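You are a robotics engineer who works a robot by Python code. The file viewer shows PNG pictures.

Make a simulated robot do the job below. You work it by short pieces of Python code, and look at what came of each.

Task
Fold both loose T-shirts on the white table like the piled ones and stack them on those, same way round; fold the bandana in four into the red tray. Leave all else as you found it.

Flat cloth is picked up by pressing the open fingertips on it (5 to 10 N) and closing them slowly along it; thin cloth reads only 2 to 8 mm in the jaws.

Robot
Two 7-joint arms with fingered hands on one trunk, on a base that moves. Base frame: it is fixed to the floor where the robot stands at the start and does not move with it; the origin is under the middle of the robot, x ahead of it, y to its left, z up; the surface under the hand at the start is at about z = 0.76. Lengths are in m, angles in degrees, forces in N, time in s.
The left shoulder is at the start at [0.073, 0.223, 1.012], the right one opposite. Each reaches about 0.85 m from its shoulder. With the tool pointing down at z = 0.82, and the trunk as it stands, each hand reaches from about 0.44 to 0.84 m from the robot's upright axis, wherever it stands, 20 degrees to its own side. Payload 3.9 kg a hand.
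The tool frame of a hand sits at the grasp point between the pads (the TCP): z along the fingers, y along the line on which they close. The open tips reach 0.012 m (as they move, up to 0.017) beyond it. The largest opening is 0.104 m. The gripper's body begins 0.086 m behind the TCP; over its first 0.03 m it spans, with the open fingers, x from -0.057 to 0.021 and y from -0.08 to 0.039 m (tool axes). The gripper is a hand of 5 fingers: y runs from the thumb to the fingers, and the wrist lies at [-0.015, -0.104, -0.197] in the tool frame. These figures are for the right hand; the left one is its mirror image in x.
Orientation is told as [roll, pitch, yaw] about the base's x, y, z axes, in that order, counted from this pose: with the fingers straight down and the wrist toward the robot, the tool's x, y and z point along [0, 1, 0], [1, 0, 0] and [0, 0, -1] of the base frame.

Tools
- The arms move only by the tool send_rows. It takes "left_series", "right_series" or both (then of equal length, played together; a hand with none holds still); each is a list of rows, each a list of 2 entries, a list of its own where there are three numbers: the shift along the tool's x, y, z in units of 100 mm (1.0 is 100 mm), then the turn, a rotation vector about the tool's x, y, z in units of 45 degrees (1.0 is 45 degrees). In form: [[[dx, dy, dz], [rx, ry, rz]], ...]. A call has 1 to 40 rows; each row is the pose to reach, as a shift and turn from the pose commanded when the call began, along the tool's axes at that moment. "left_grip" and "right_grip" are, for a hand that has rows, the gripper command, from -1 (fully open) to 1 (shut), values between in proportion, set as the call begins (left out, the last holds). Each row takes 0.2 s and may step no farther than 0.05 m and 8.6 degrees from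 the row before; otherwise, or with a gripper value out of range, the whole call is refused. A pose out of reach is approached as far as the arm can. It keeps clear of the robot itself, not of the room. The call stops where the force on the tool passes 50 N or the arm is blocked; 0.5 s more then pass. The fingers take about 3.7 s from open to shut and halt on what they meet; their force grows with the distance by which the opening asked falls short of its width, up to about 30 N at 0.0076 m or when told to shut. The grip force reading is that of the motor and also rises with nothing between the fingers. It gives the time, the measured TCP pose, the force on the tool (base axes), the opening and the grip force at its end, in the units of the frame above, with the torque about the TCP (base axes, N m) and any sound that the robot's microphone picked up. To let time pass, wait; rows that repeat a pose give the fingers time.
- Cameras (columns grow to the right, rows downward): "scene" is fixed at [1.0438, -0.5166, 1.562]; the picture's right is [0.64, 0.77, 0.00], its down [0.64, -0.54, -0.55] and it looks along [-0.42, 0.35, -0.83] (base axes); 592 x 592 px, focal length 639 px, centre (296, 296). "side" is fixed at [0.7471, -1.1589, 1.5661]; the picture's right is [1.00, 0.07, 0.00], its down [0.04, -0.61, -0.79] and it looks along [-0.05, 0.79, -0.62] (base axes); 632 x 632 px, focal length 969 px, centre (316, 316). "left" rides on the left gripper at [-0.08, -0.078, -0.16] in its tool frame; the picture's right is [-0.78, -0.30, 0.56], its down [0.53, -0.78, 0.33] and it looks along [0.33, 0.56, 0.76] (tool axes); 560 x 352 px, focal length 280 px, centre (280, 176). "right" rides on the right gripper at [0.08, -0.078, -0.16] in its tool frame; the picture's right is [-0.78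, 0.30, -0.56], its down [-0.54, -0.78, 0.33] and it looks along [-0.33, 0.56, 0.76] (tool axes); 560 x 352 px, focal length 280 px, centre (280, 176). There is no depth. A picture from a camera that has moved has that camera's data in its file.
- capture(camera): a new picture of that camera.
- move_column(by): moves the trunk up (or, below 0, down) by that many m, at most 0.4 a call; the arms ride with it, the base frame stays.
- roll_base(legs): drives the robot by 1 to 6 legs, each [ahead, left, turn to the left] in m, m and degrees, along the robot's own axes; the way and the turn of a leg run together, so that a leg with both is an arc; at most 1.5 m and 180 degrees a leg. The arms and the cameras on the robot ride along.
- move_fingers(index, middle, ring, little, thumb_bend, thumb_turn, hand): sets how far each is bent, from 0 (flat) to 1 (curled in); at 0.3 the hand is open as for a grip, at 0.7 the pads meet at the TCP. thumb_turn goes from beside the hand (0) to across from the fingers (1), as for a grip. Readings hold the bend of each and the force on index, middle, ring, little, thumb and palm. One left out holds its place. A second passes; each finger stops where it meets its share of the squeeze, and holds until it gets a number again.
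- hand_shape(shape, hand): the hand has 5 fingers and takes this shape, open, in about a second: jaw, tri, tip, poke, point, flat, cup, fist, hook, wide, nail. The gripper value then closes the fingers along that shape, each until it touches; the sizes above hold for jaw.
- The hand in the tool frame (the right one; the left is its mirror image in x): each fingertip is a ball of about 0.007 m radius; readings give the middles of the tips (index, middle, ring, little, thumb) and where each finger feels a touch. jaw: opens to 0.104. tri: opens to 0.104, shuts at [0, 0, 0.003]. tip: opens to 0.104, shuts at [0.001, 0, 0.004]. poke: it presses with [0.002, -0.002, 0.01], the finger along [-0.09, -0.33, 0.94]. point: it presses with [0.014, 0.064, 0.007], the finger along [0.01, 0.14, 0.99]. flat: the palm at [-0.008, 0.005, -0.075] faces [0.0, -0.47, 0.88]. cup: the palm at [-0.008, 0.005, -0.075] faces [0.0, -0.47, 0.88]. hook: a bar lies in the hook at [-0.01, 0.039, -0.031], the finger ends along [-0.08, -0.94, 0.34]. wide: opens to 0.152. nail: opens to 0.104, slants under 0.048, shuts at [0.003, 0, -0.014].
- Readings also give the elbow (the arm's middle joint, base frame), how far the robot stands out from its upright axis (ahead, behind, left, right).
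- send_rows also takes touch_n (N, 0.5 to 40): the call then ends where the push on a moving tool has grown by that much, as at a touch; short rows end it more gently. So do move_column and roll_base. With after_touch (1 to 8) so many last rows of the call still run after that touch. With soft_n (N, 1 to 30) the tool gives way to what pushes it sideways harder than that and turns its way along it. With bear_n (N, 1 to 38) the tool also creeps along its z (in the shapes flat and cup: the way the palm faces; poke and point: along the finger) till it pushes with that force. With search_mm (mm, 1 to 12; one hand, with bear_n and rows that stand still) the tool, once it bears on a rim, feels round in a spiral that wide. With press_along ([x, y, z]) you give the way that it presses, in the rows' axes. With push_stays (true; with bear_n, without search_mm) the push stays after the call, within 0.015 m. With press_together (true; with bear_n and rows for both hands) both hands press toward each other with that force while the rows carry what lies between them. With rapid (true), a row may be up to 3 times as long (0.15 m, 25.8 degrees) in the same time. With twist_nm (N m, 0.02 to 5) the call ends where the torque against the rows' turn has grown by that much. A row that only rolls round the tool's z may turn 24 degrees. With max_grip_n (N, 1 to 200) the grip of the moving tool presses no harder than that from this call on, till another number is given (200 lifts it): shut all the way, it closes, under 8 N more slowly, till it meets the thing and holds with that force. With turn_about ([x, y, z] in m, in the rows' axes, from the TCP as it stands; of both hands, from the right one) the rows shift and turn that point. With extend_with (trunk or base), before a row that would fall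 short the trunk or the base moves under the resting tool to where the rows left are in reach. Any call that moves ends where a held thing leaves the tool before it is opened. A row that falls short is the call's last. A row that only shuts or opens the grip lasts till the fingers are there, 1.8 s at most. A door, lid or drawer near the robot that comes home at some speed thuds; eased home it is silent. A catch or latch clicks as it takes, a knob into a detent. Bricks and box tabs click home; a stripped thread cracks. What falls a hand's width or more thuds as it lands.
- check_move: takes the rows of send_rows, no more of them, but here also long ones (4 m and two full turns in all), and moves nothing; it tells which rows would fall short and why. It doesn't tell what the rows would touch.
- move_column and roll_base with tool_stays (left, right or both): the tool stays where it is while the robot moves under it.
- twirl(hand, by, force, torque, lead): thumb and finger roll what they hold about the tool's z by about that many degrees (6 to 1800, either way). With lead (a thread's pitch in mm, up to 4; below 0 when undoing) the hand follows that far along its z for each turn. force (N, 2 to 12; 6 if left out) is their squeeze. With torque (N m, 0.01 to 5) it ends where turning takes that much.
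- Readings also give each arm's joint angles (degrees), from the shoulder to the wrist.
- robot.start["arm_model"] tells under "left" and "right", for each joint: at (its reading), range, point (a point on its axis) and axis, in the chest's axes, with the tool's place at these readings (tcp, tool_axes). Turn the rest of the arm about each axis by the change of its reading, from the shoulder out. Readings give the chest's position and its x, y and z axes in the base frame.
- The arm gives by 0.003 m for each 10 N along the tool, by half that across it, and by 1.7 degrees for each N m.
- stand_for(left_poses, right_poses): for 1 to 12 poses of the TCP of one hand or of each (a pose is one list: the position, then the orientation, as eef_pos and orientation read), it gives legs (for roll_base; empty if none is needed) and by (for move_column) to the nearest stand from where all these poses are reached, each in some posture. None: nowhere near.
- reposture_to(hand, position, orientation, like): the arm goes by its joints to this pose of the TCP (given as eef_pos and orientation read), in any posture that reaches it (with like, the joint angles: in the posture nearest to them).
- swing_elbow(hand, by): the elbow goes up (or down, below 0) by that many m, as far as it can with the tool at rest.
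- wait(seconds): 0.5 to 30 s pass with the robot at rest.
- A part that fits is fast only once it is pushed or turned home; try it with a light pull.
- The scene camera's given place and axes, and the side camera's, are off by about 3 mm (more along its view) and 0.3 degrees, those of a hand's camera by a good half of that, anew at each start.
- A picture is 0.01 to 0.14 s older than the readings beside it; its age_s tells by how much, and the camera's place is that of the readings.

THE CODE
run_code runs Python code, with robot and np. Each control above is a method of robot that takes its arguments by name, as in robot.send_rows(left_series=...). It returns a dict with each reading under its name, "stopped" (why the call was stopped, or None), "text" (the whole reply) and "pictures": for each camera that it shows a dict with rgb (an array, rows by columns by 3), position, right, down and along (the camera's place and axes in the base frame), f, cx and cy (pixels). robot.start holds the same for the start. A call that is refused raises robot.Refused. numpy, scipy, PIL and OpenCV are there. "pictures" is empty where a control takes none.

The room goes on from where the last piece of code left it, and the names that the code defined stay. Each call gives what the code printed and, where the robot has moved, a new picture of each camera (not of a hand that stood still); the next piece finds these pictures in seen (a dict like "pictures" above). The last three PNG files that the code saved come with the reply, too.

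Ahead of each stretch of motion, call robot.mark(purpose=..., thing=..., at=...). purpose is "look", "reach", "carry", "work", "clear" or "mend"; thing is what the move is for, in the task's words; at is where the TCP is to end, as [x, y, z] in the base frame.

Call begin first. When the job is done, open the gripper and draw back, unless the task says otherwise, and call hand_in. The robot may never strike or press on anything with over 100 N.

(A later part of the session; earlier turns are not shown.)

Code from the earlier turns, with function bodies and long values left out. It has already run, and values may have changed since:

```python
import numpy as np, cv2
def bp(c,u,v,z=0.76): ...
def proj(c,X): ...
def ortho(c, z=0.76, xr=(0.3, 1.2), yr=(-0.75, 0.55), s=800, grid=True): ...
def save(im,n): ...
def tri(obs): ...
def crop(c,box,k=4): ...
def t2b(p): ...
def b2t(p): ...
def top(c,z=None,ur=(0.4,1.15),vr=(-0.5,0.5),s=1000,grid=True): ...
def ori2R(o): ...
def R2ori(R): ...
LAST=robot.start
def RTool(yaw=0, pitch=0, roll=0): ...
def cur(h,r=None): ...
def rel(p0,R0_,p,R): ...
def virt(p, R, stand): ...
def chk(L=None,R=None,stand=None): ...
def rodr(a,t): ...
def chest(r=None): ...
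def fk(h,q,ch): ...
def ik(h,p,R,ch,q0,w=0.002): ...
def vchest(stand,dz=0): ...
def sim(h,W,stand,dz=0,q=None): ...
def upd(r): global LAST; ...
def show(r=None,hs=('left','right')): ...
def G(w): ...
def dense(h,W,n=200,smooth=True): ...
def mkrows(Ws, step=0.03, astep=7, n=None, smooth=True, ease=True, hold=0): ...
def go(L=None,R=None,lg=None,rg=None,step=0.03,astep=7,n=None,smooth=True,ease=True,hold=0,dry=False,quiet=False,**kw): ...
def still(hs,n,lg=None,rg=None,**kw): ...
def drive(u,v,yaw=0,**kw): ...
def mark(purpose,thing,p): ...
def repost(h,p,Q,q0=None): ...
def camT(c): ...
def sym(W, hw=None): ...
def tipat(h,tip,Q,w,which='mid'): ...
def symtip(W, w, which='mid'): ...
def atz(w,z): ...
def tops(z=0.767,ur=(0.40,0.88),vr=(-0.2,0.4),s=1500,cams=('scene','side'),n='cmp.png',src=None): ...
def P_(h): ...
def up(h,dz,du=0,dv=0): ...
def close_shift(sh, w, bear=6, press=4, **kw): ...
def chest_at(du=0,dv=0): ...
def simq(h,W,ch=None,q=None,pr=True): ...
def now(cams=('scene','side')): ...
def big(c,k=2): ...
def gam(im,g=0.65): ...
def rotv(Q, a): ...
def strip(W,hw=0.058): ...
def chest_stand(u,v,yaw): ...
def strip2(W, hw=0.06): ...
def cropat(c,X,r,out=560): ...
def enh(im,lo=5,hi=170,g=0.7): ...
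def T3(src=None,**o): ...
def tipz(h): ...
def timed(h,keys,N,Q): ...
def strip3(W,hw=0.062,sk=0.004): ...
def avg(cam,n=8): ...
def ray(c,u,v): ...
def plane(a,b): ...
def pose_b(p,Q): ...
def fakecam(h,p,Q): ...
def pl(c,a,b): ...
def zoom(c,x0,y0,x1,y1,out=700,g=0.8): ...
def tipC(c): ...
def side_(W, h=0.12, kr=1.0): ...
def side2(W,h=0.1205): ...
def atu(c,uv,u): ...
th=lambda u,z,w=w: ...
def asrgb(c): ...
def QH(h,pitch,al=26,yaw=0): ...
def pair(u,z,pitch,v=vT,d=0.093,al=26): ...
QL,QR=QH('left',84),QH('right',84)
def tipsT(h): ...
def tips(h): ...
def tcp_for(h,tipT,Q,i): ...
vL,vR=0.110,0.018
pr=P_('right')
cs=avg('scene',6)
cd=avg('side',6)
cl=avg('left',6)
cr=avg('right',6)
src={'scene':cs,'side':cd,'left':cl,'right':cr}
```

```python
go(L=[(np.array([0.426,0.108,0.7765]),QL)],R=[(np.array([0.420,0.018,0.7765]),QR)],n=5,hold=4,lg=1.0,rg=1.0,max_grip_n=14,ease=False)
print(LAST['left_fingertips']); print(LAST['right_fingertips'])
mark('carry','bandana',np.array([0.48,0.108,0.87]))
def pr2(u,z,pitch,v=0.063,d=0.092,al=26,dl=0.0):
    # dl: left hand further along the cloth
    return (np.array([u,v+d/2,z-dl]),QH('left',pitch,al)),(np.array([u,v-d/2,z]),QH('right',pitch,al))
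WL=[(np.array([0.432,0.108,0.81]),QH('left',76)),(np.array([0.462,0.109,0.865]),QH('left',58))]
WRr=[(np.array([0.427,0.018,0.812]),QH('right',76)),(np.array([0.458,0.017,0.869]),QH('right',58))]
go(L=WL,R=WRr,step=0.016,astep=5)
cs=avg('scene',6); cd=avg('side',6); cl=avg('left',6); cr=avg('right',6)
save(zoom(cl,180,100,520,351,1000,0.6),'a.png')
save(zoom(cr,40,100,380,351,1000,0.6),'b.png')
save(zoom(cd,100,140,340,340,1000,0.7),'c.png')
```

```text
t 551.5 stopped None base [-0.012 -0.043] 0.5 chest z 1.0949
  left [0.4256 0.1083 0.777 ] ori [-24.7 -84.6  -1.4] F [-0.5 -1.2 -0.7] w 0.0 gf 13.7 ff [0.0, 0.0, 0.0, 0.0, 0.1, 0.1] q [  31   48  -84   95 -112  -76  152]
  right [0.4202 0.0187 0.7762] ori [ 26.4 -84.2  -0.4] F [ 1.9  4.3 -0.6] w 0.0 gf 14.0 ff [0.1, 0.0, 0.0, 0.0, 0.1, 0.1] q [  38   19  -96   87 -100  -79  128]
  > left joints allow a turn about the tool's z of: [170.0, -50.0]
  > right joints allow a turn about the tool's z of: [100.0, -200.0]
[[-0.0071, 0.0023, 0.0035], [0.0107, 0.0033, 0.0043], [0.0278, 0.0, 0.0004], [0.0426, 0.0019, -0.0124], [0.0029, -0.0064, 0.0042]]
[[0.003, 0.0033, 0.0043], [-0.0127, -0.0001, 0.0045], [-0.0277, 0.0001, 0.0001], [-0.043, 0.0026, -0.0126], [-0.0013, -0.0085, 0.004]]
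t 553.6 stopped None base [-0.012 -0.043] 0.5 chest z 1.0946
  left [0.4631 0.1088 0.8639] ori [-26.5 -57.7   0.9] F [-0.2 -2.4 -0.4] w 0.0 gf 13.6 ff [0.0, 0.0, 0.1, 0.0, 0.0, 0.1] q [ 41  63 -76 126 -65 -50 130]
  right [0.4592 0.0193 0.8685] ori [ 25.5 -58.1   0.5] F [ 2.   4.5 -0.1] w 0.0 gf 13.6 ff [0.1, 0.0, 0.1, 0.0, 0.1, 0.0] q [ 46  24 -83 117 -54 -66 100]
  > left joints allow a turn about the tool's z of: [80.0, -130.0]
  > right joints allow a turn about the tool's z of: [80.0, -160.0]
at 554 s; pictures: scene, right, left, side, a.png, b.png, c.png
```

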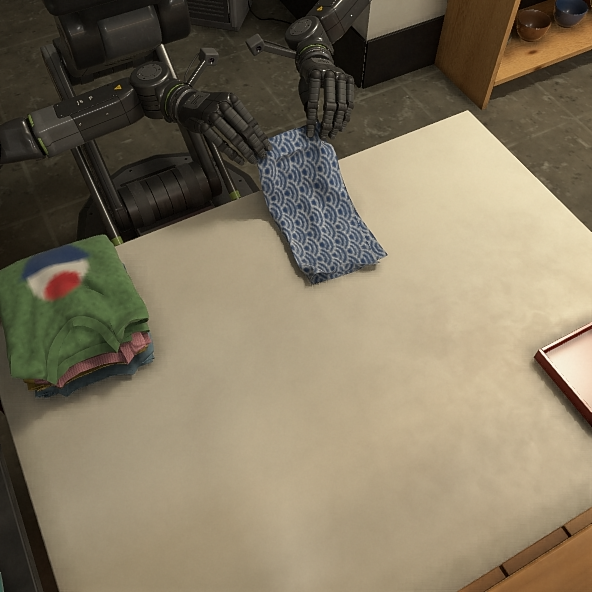

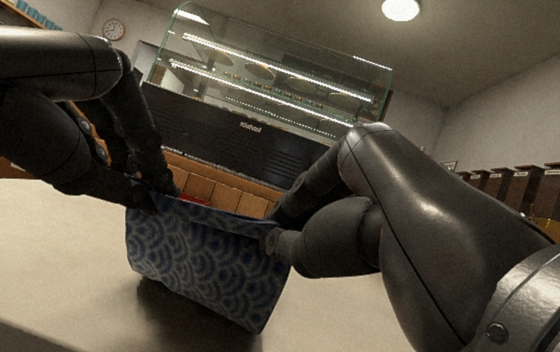

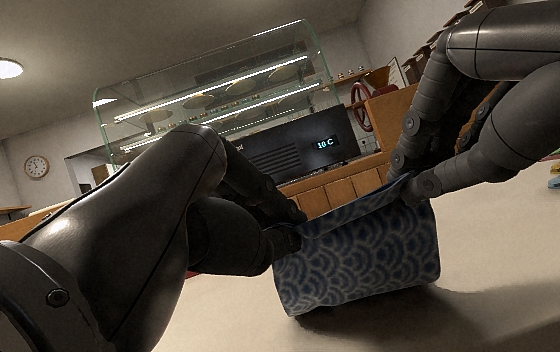

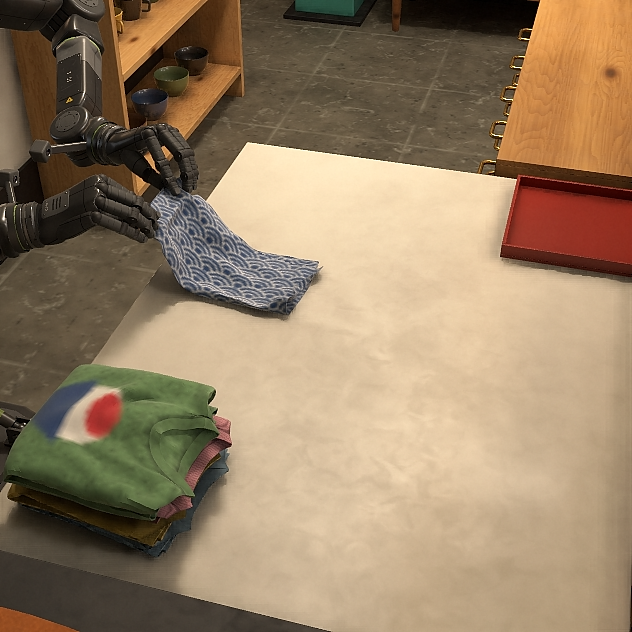

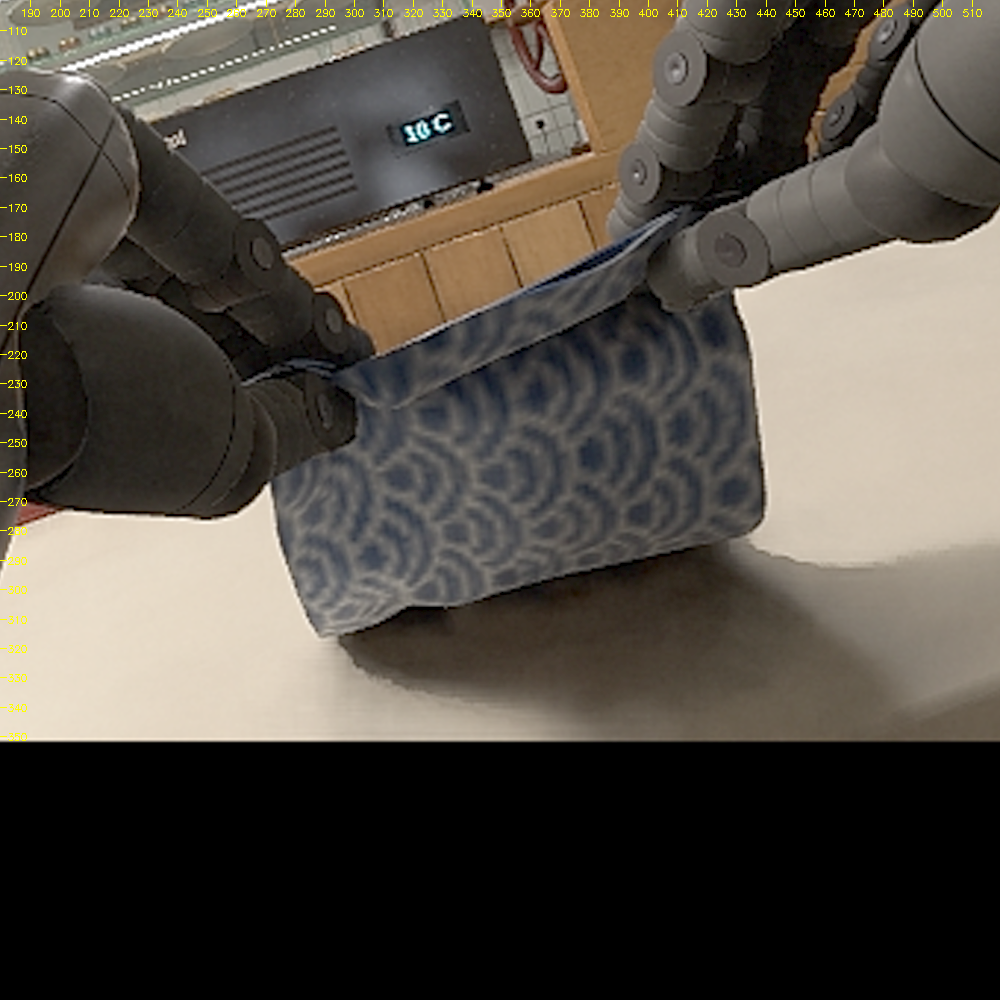

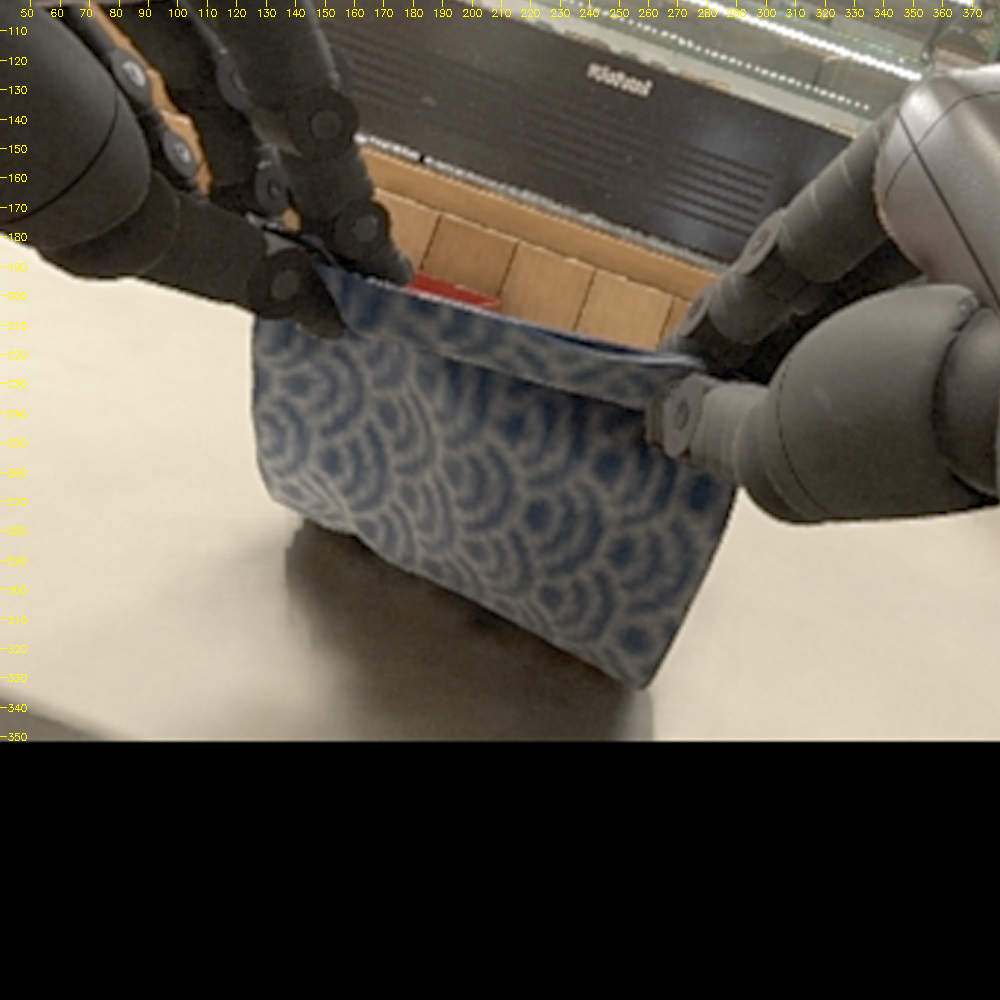

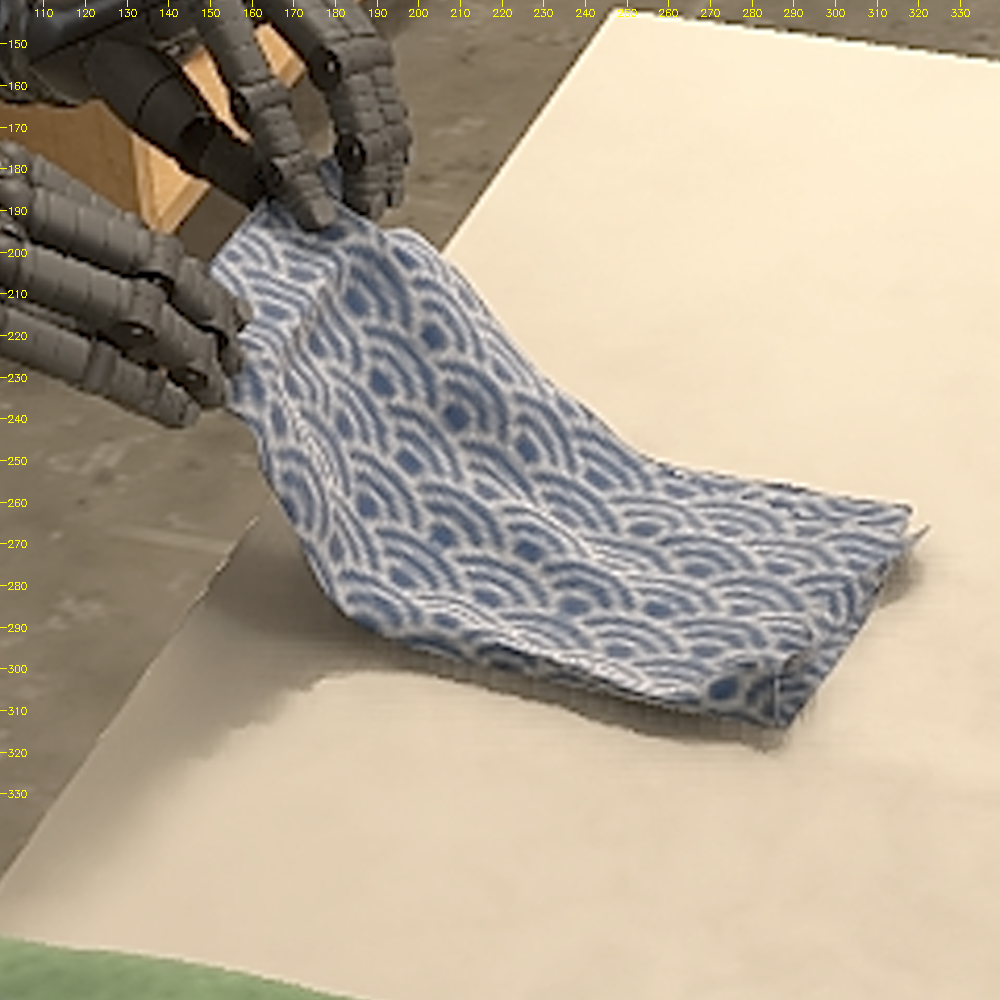

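```python
def pr3(u,v,z,pitch,d=0.087,al=26,dl=0.005,yaw=0):
    c,s=np.cos(np.radians(yaw)),np.sin(np.radians(yaw)); e=np.array([-s,c,0])*d/2
    zl=b2t(RTool(yaw,pitch*0.6,0).apply([0,0,1.0]))-b2t(np.zeros(3))
    m=np.array([u,v,z])
    return (m+e+zl*dl,QH('left',pitch,al,yaw)),(m-e,QH('right',pitch,al,yaw))
P=[pr3(0.51,0.066,0.94,42),pr3(0.555,0.075,1.0,28),pr3(0.565,0.09,1.04,20)]
mark('carry','bandana',P[-1][0][0])
go(L=[p[0] for p in P],R=[p[1] for p in P],step=0.022,astep=5)
print(LAST['left_elbow'],LAST['right_elbow'])
cs=avg('scene',4); cd=avg('side',4); cl=avg('left',4); cr=avg('right',4)
save(zoom(cs,250,60,450,280,900,0.7),'a.png')
save(zoom(cd,140,60,380,320,900,0.7),'c.png')
```

```text
t 557.0 stopped None base [-0.012 -0.043] 0.5 chest z 1.0954
  left [0.5657 0.1329 1.0355] ori [-25.5 -20.1  -0.5] F [-0.6  0.1 -0.5] w 0.0 gf 13.9 ff [0.0, 0.0, 0.0, 0.1, 0.0, 0.1] q [101  60 -82 112  61 -47  67]
  right [0.5663 0.047  1.0391] ori [ 26.  -20.   -0.1] F [ 1.7  1.3 -0.6] w 0.0 gf 13.5 ff [0.0, 0.0, 0.0, 0.0, 0.0, 0.0] q [ 80  10 -56 100  28 -82  75]
  > left joints allow a turn about the tool's z of: [20.0, -160.0]
  > right joints allow a turn about the tool's z of: [130.0, -170.0]
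[0.299, 0.4, 1.107] [0.279, -0.375, 1.009]
at 557 s; pictures: scene, right, left, side, a.png, c.png
```

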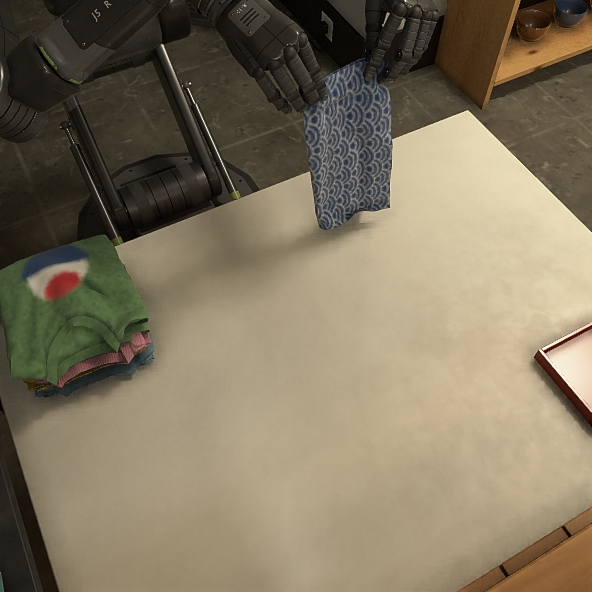

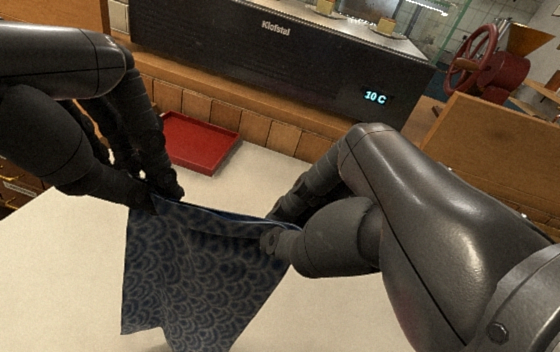

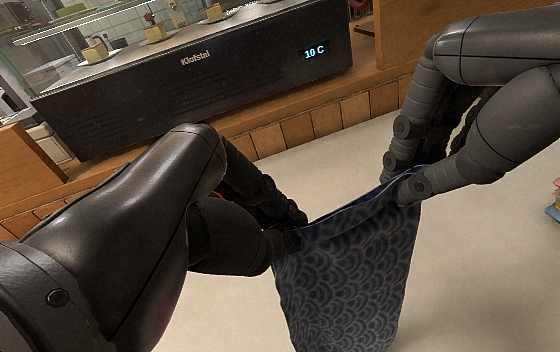

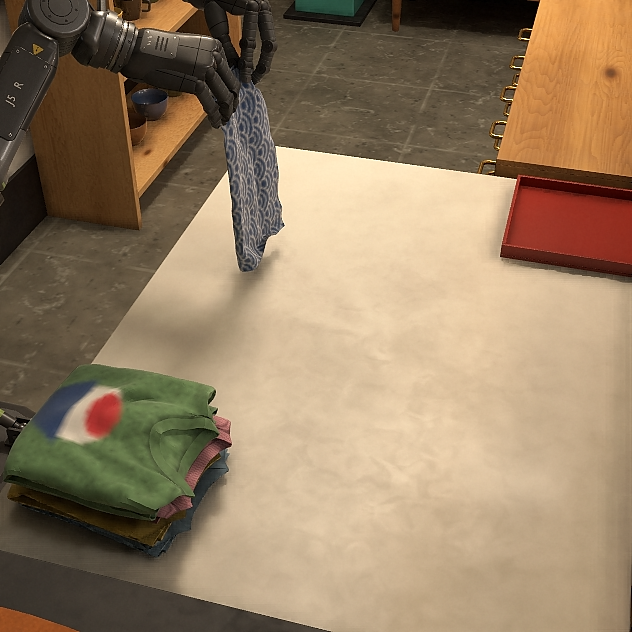

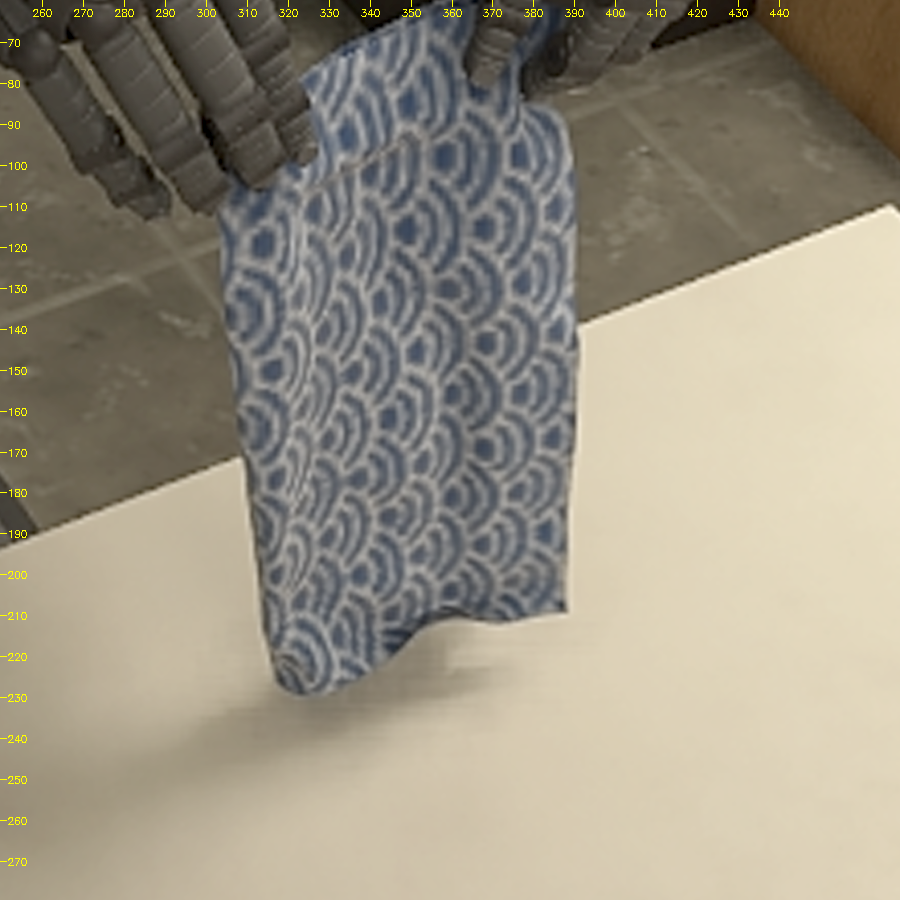

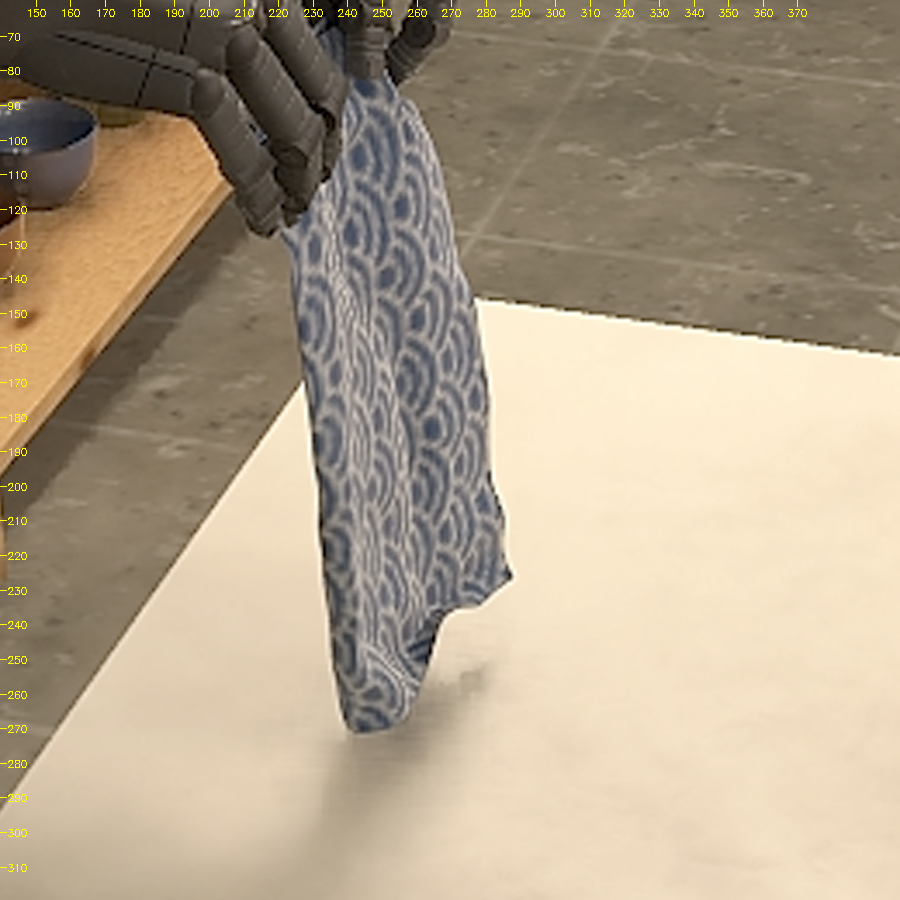

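```python
src={'scene':cs,'side':cd,'left':cl,'right':cr}
print('low open',T3(src,scene=(388,209),side=(287,226),right=(121,334)))
print('low fold',T3(src,scene=(318,227),side=(240,269)))
print('low mid',T3(src,scene=(358,209),side=(267,237)))
save(zoom(cr,150,100,260,190,900,0.8),'b.png')
mark('carry','bandana',np.array([0.87,0.33,1.035]))
drive(0.33,0.05,11)
show()
print(LAST['left_elbow'],LAST['right_elbow'])
cs=avg('scene',4); cd=avg('side',4); cl=avg('left',4); cr=avg('right',4)
save(cl['rgb'],'a.png'); save(cr['rgb'],'c.png')
```

```text
[0.579 0.19  0.765] [[3.4, -2.0], [-9.8, 6.2], [3.3, -11.6]]
low open [0.57897412 0.19023196 0.76454497]
[0.57  0.055 0.784] [[-0.4, -1.7], [1.4, 1.4]]
low fold [0.57032057 0.05529147 0.78428577]
[0.587 0.118 0.804] [[0.2, 0.8], [-0.6, -0.7]]
low mid [0.58704346 0.11770915 0.80449531]
t 560.3 stopped None base [0.331 0.047] 10.5 chest z 1.0954
  left [0.8678 0.3229 1.0351] ori [-25.6 -19.9   9.5] F [-0.3 -0.3 -0.4] w 0.0 gf 14.3 ff [0.0, 0.1, 0.0, 0.0, 0.1, 0.0] q [101  60 -82 112  61 -47  67]
  right [0.8836 0.2385 1.0383] ori [ 25.9 -19.9   9.9] F [ 1.3  1.7 -0.8] w 0.0 gf 14.0 ff [0.1, 0.0, 0.1, 0.1, 0.0, 0.0] q [ 80  10 -56 100  28 -82  75]
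t 560.3 stopped None base [0.331 0.047] 10.5 chest z 1.0954
  left [0.8678 0.3229 1.0351] ori [-25.6 -19.9   9.5] F [-0.3 -0.3 -0.4] w 0.0 gf 14.3 ff [0.0, 0.1, 0.0, 0.0, 0.1, 0.0] q [101  60 -82 112  61 -47  67]
  right [0.8836 0.2385 1.0383] ori [ 25.9 -19.9   9.9] F [ 1.3  1.7 -0.8] w 0.0 gf 14.0 ff [0.1, 0.0, 0.1, 0.1, 0.0, 0.0] q [ 80  10 -56 100  28 -82  75]
[0.571, 0.467, 1.107] [0.685, -0.299, 1.009]
at 561 s; pictures: scene, right, left, side, b.png, a.png, c.png
```

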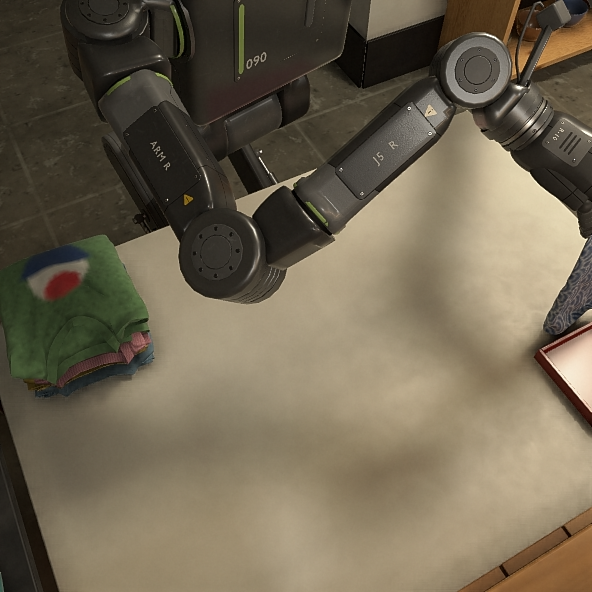

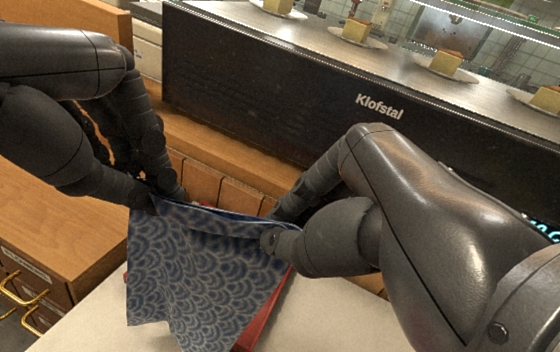

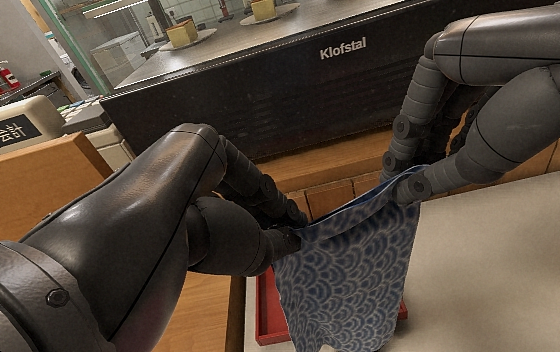

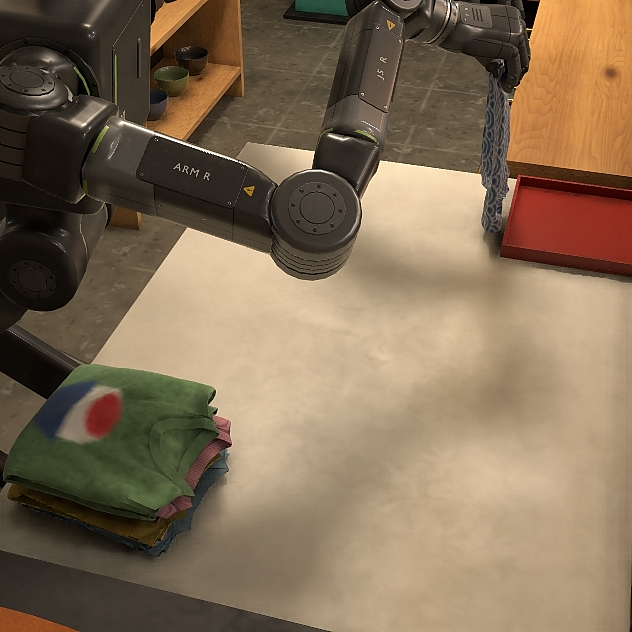

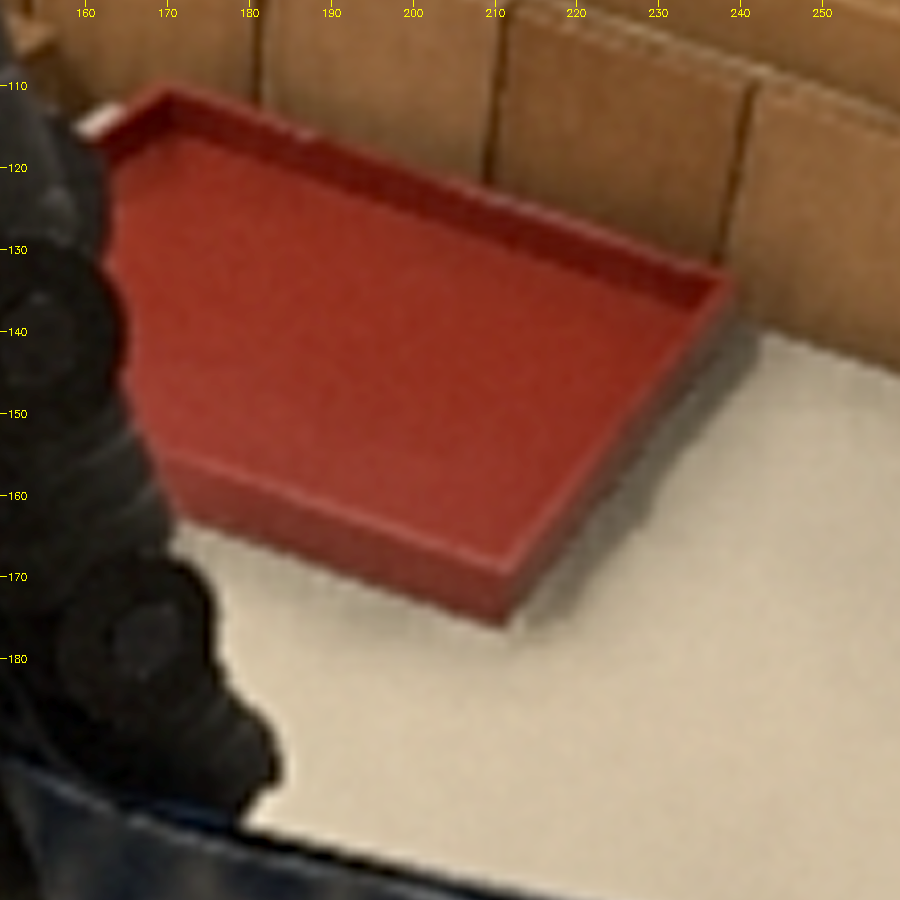

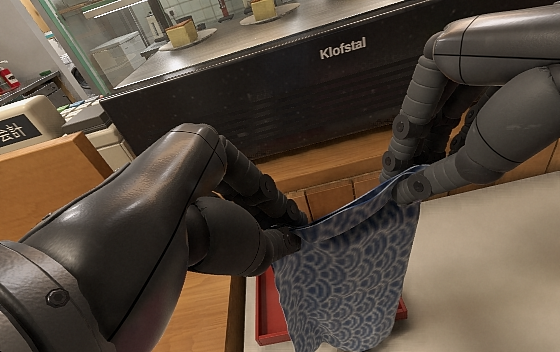

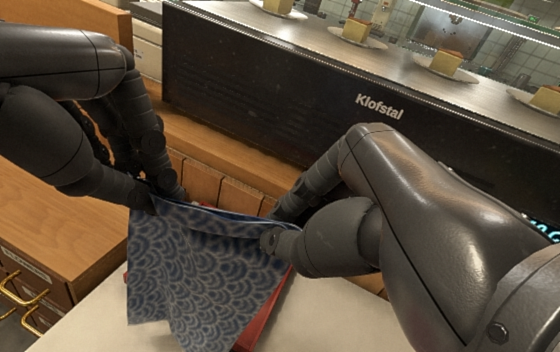

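```python
src2={'scene':cs,'side':cd,'left':cl,'right':cr}
save(zoom(cr,0,150,200,351,900,0.7),'a.png')
save(zoom(cd,460,130,560,270,900,0.7),'b.png')
print('cab corner',T3(src2,side=(496,161),right=(66,284)))
c0=camT(src['right'])
for px in [(211.5,168),(238.5,133),(170,109.5)]:
    print('tray top',bp(c0,*px,0.785))
print('tray bottom',bp(c0,211,176,0.762))
# ledge / case: draw candidate lines in both hand cameras
import cv2
ims=[]
for c in (cl,cr):
    im=cv2.resize(c['rgb'],None,fx=2,fy=2).copy(); cT=camT(c)
    for (u,z,col) in [(1.108,0.762,(255,0,0)),(1.12,0.85,(0,255,0)),(1.12,0.90,(0,255,255)),(1.12,0.95,(255,255,0))]:
        a=proj(cT,np.array([u,0.1,z]))*2; b=proj(cT,np.array([u,0.5,z]))*2
        cv2.line(im,tuple(int(x) for x in a),tuple(int(x) for x in b),col,1)
    ims.append(im)
save(np.vstack(ims),'c.png')
```

```text
[0.868 0.476 0.777] [[-0.5, 0.3], [0.4, -0.8]]
cab corner [0.86802801 0.47581653 0.77742105]
tray top [0.91550725 0.22118432 0.785     ]
tray top [1.09887724 0.22351684 0.785     ]
tray top [1.09579377 0.42605761 0.785     ]
tray bottom [0.91575243 0.21986771 0.762     ]
at 561 s; pictures: a.png, b.png, c.png
```

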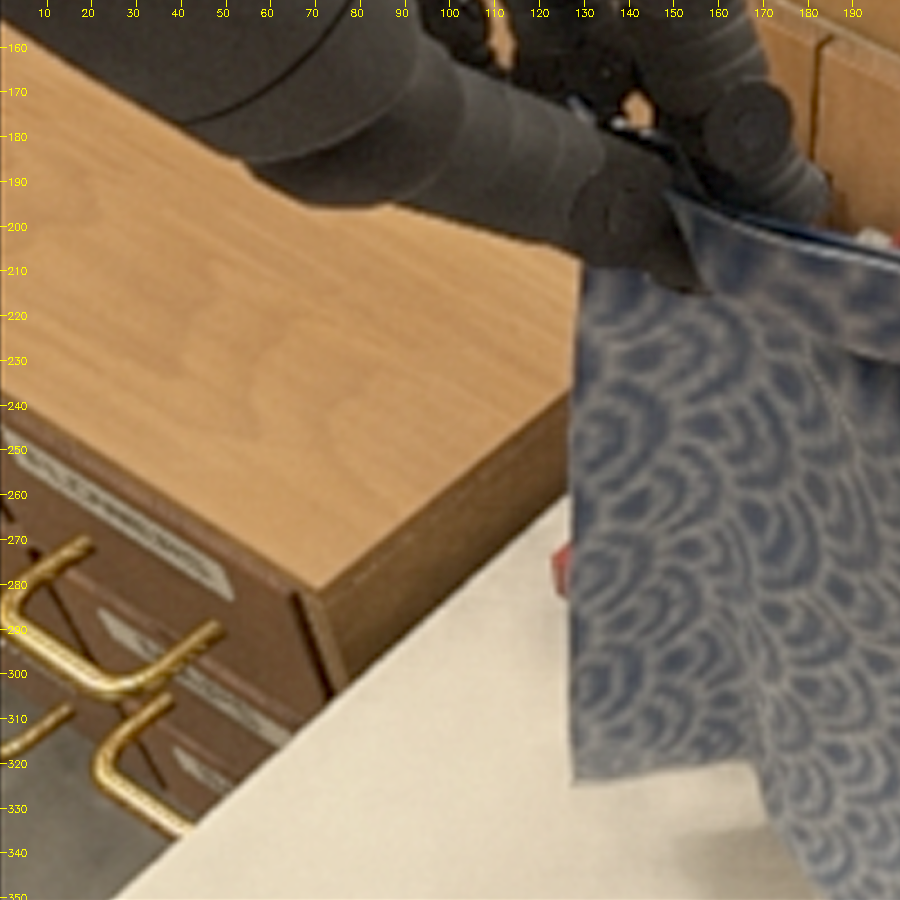

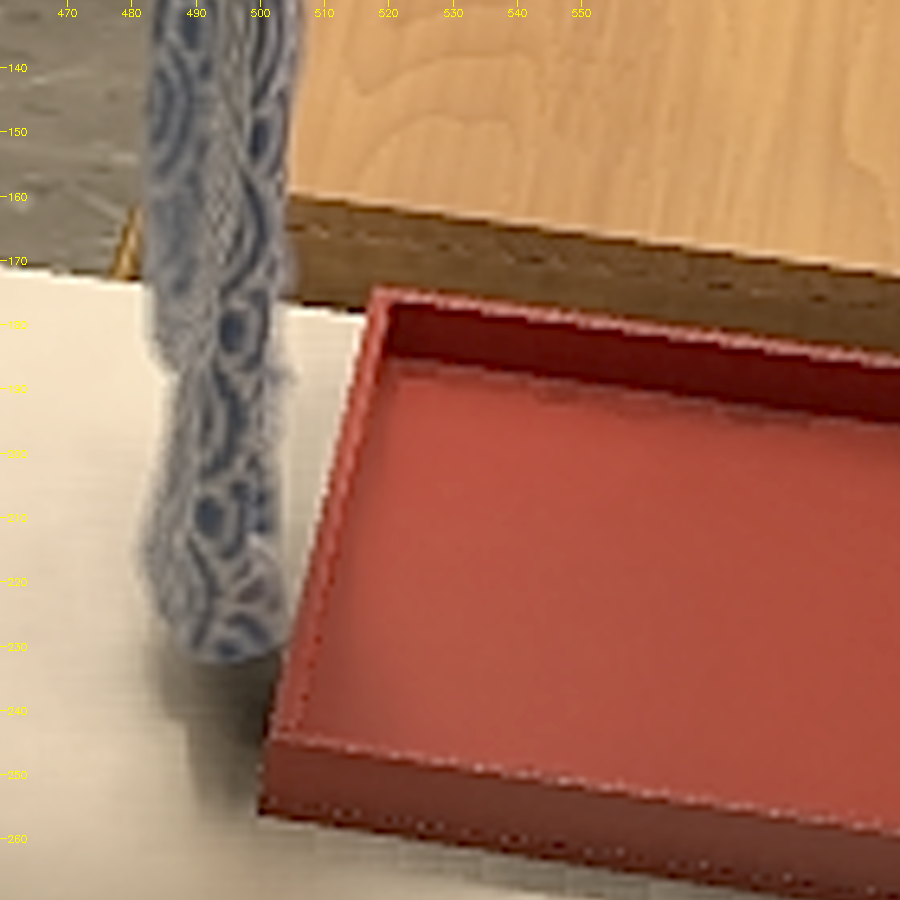

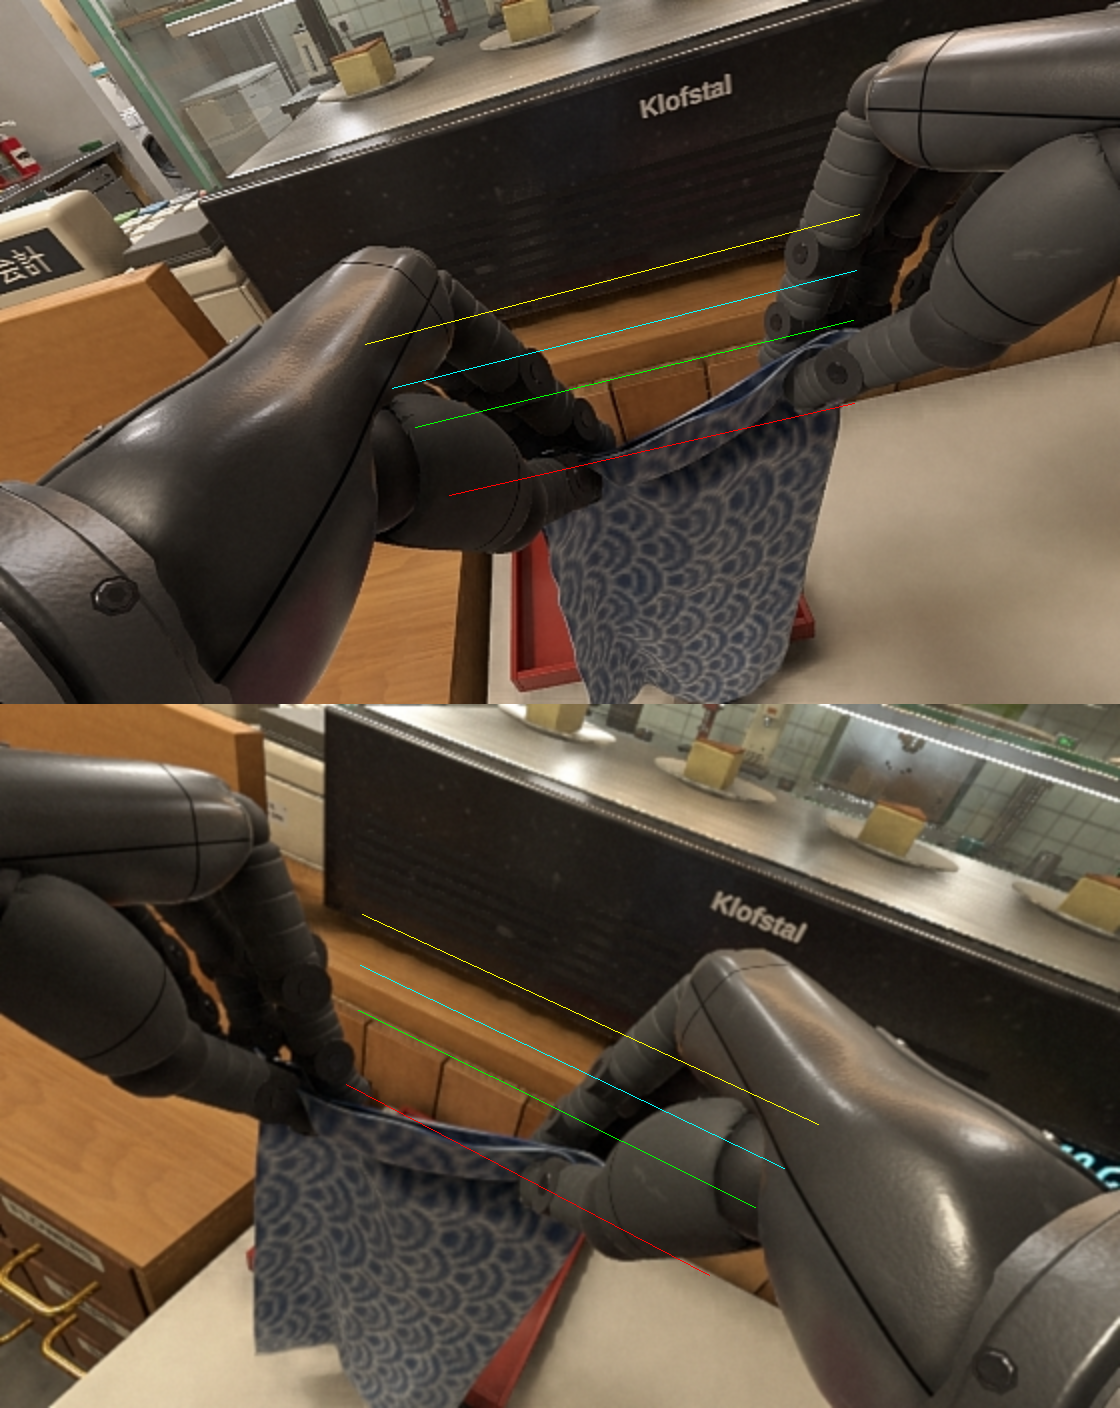

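```python
print('low open',T3(src,scene=(388,209),side=(287,226)))
print('low open inner',T3(src,right=(121,334),side=(281,228)))
print('upper open edge',T3(src,scene=(388,92),side=(259,90)))
print('upper fold edge',T3(src,scene=(303,112),side=(222,126)))
def plane(cT,a,b):
    o,d1=ray(cT,*a) if isinstance(ray(cT,*a),tuple) else (None,None)
    return o,d1
print(ray(camT(cr),180,140))
save(zoom(src['scene'],440,490,592,592,800,0.9),'a.png')
save(zoom(cr,160,110,320,230,800,0.9),'b.png')
```

```text
[0.603 0.164 0.797] [[0.1, 0.4], [-0.3, -0.3]]
low open [0.60278092 0.16402425 0.7966419 ]
[0.575 0.192 0.764] [[-0.1, -8.9], [-5.9, 3.5]]
low open inner [0.57495235 0.1921944  0.76381043]
[0.574 0.152 1.01 ] [[-0.2, -1.6], [0.9, 1.3]]
upper open edge [0.57359937 0.15188089 1.00960453]
[0.567 0.029 1.018] [[-0.1, -0.3], [0.2, 0.2]]
upper fold edge [0.56659458 0.02860889 1.01791995]
[ 0.66761991  0.50848745 -0.54380527]
at 561 s; pictures: a.png, b.png
```

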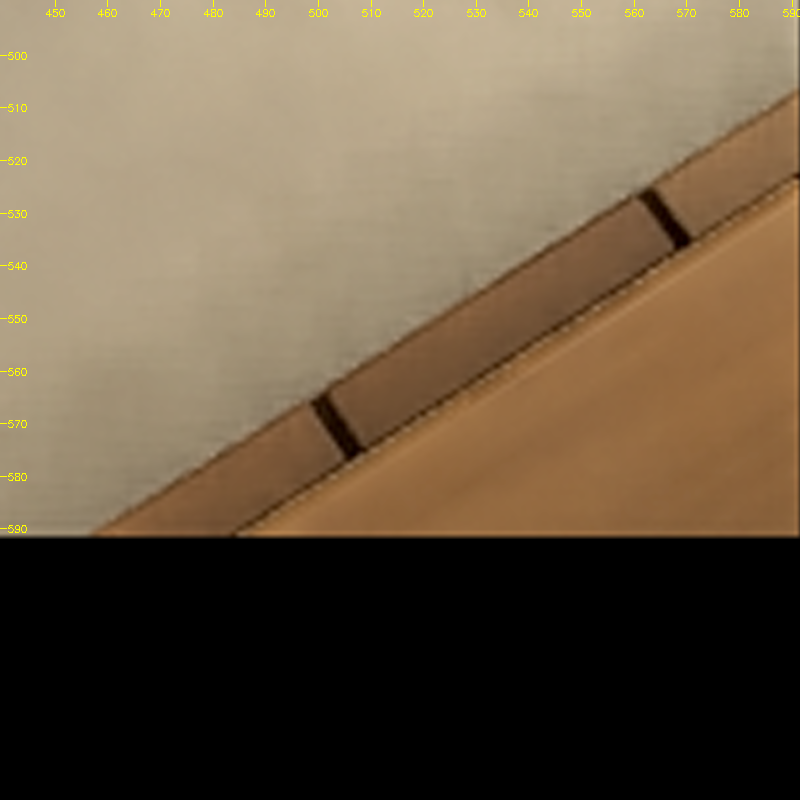

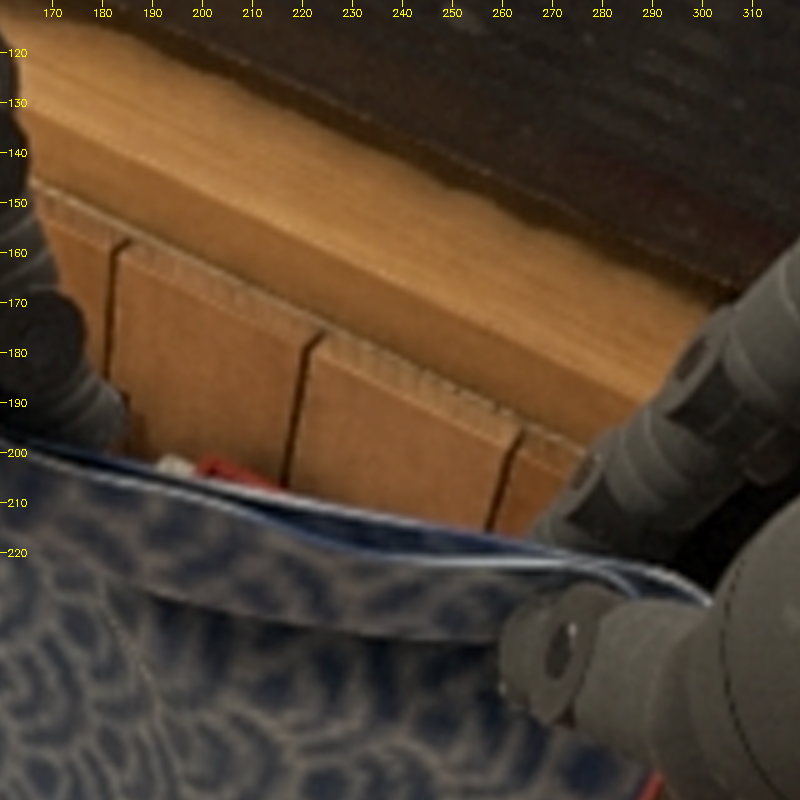

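```python
def line_uz(cA,pa,cB,pb):
    A=camT(cA);B=camT(cB)
    oa=np.array(A['position']);ob=np.array(B['position']);da=ray(A,*pa);db=ray(B,*pb)
    M=np.array([[da[0],-db[0]],[da[2],-db[2]]]);t=np.linalg.solve(M,(ob-oa)[[0,2]])
    return (oa+t[0]*da)
print('ledge edge',line_uz(src['scene'],(540,560),cr,(230,162)))
vT=0.322
PA=[pr3(0.888,0.305,1.03,20,dl=0.009,yaw=5),pr3(0.915,vT,1.022,22,dl=0.011),pr3(0.965,vT,1.012,25,dl=0.011),pr3(1.02,vT,0.978,30,dl=0.011),pr3(1.058,vT,0.94,33,dl=0.011)]
PB=[pr3(1.064,vT,0.90,35,dl=0.010),pr3(1.03,vT,0.886,35,dl=0.009),pr3(0.995,vT,0.863,34,dl=0.008),pr3(0.97,vT,0.833,32,dl=0.007),pr3(0.957,vT,0.806,30,dl=0.006)]
go(L=[p[0] for p in PA+PB],R=[p[1] for p in PA+PB],dry=True,step=0.02)
simq('left',[p[0] for p in PA+PB]); simq('right',[p[1] for p in PA+PB])
```

```text
ledge edge [1.12469492e+00 4.04970879e-04 8.81274659e-01]
rows 23 ['every row is in reach']
left [0.886 0.348 1.021] [ 96  60 -80 103  72 -40  50] err 0.000 0.0 elbow [0.46 0.58 1.09] wrist [0.72 0.43 1.15]
left [0.918 0.366 1.011] [ 92  57 -76  92  85 -36  30] err 0.000 0.0 elbow [0.48 0.57 1.08] wrist [0.76 0.47 1.13]
left [0.968 0.366 1.001] [ 89  49 -73  81  87 -33  22] err 0.000 0.0 elbow [0.51 0.55 1.06] wrist [0.8  0.47 1.11]
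left [1.023 0.366 0.968] [ 82  40 -67  67  92 -27   5] err 0.000 0.0 elbow [0.55 0.52 1.03] wrist [0.85 0.47 1.06]
left [1.062 0.366 0.93 ] [ 75  30 -56  52  98 -27 -16] err 0.000 0.0 elbow [0.58 0.47 0.99] wrist [0.88 0.47 1.02]
left [1.068 0.366 0.891] [ 69  25 -46  47  99 -28 -29] err 0.000 0.0 elbow [0.58 0.45 0.96] wrist [0.88 0.47 0.97]
left [1.033 0.366 0.878] [ 63  31 -46  60  93 -25 -19] err 0.000 0.0 elbow [0.55 0.48 0.94] wrist [0.85 0.47 0.96]
left [0.998 0.366 0.856] [ 58  37 -47  70  87 -22 -11] err 0.000 0.0 elbow [0.51 0.5  0.93] wrist [0.82 0.47 0.94]
left [0.972 0.366 0.826] [ 53  39 -47  74  85 -21  -8] err 0.000 0.0 elbow [0.49 0.51 0.92] wrist [0.79 0.47 0.92]
left [0.959 0.366 0.8  ] [ 50  40 -47  75  85 -21  -8] err 0.000 0.0 elbow [0.48 0.51 0.91] wrist [0.78 0.47 0.9 ]
right [0.892 0.262 1.03 ] [ 87   9 -67  95  28 -80  86] err 0.000 0.0 elbow [ 0.74 -0.13  1.05] wrist [0.74 0.15 1.15]
right [0.915 0.278 1.022] [ 92   6 -75  88  26 -77  94] err 0.000 0.0 elbow [ 0.74 -0.12  1.07] wrist [0.75 0.18 1.14]
right [0.965 0.278 1.012] [ 92   6 -78  79  24 -68  93] err 0.000 0.0 elbow [ 0.74 -0.11  1.07] wrist [0.8  0.18 1.12]
right [1.02  0.278 0.978] [ 89   4 -80  67  16 -56  93] err 0.000 0.0 elbow [ 0.74 -0.1   1.05] wrist [0.84 0.18 1.07]
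right [1.058 0.278 0.94 ] [ 85   1 -82  55   9 -45  96] err 0.000 0.0 elbow [ 0.73 -0.09  1.03] wrist [0.88 0.18 1.03]
right [1.064 0.278 0.9  ] [ 81  -1 -82  51   0 -41 101] err 0.000 0.0 elbow [ 0.72 -0.08  1.  ] wrist [0.88 0.18 0.98]
right [1.03  0.278 0.886] [ 77   2 -80  61  -4 -48 102] err 0.000 0.0 elbow [ 0.72 -0.1   0.98] wrist [0.85 0.18 0.97]
right [0.995 0.278 0.863] [ 73   4 -80  69  -8 -54 102] err 0.000 0.0 elbow [ 0.71 -0.11  0.96] wrist [0.81 0.18 0.95]
right [0.97  0.278 0.833] [ 68   4 -79  72 -10 -56 103] err 0.000 0.0 elbow [ 0.7  -0.11  0.94] wrist [0.79 0.18 0.92]
right [0.957 0.278 0.806] [ 65   4 -78  72 -11 -56 103] err 0.000 0.0 elbow [ 0.69 -0.11  0.92] wrist [0.78 0.18 0.9 ]
at 562 s; pictures: scene, side
```

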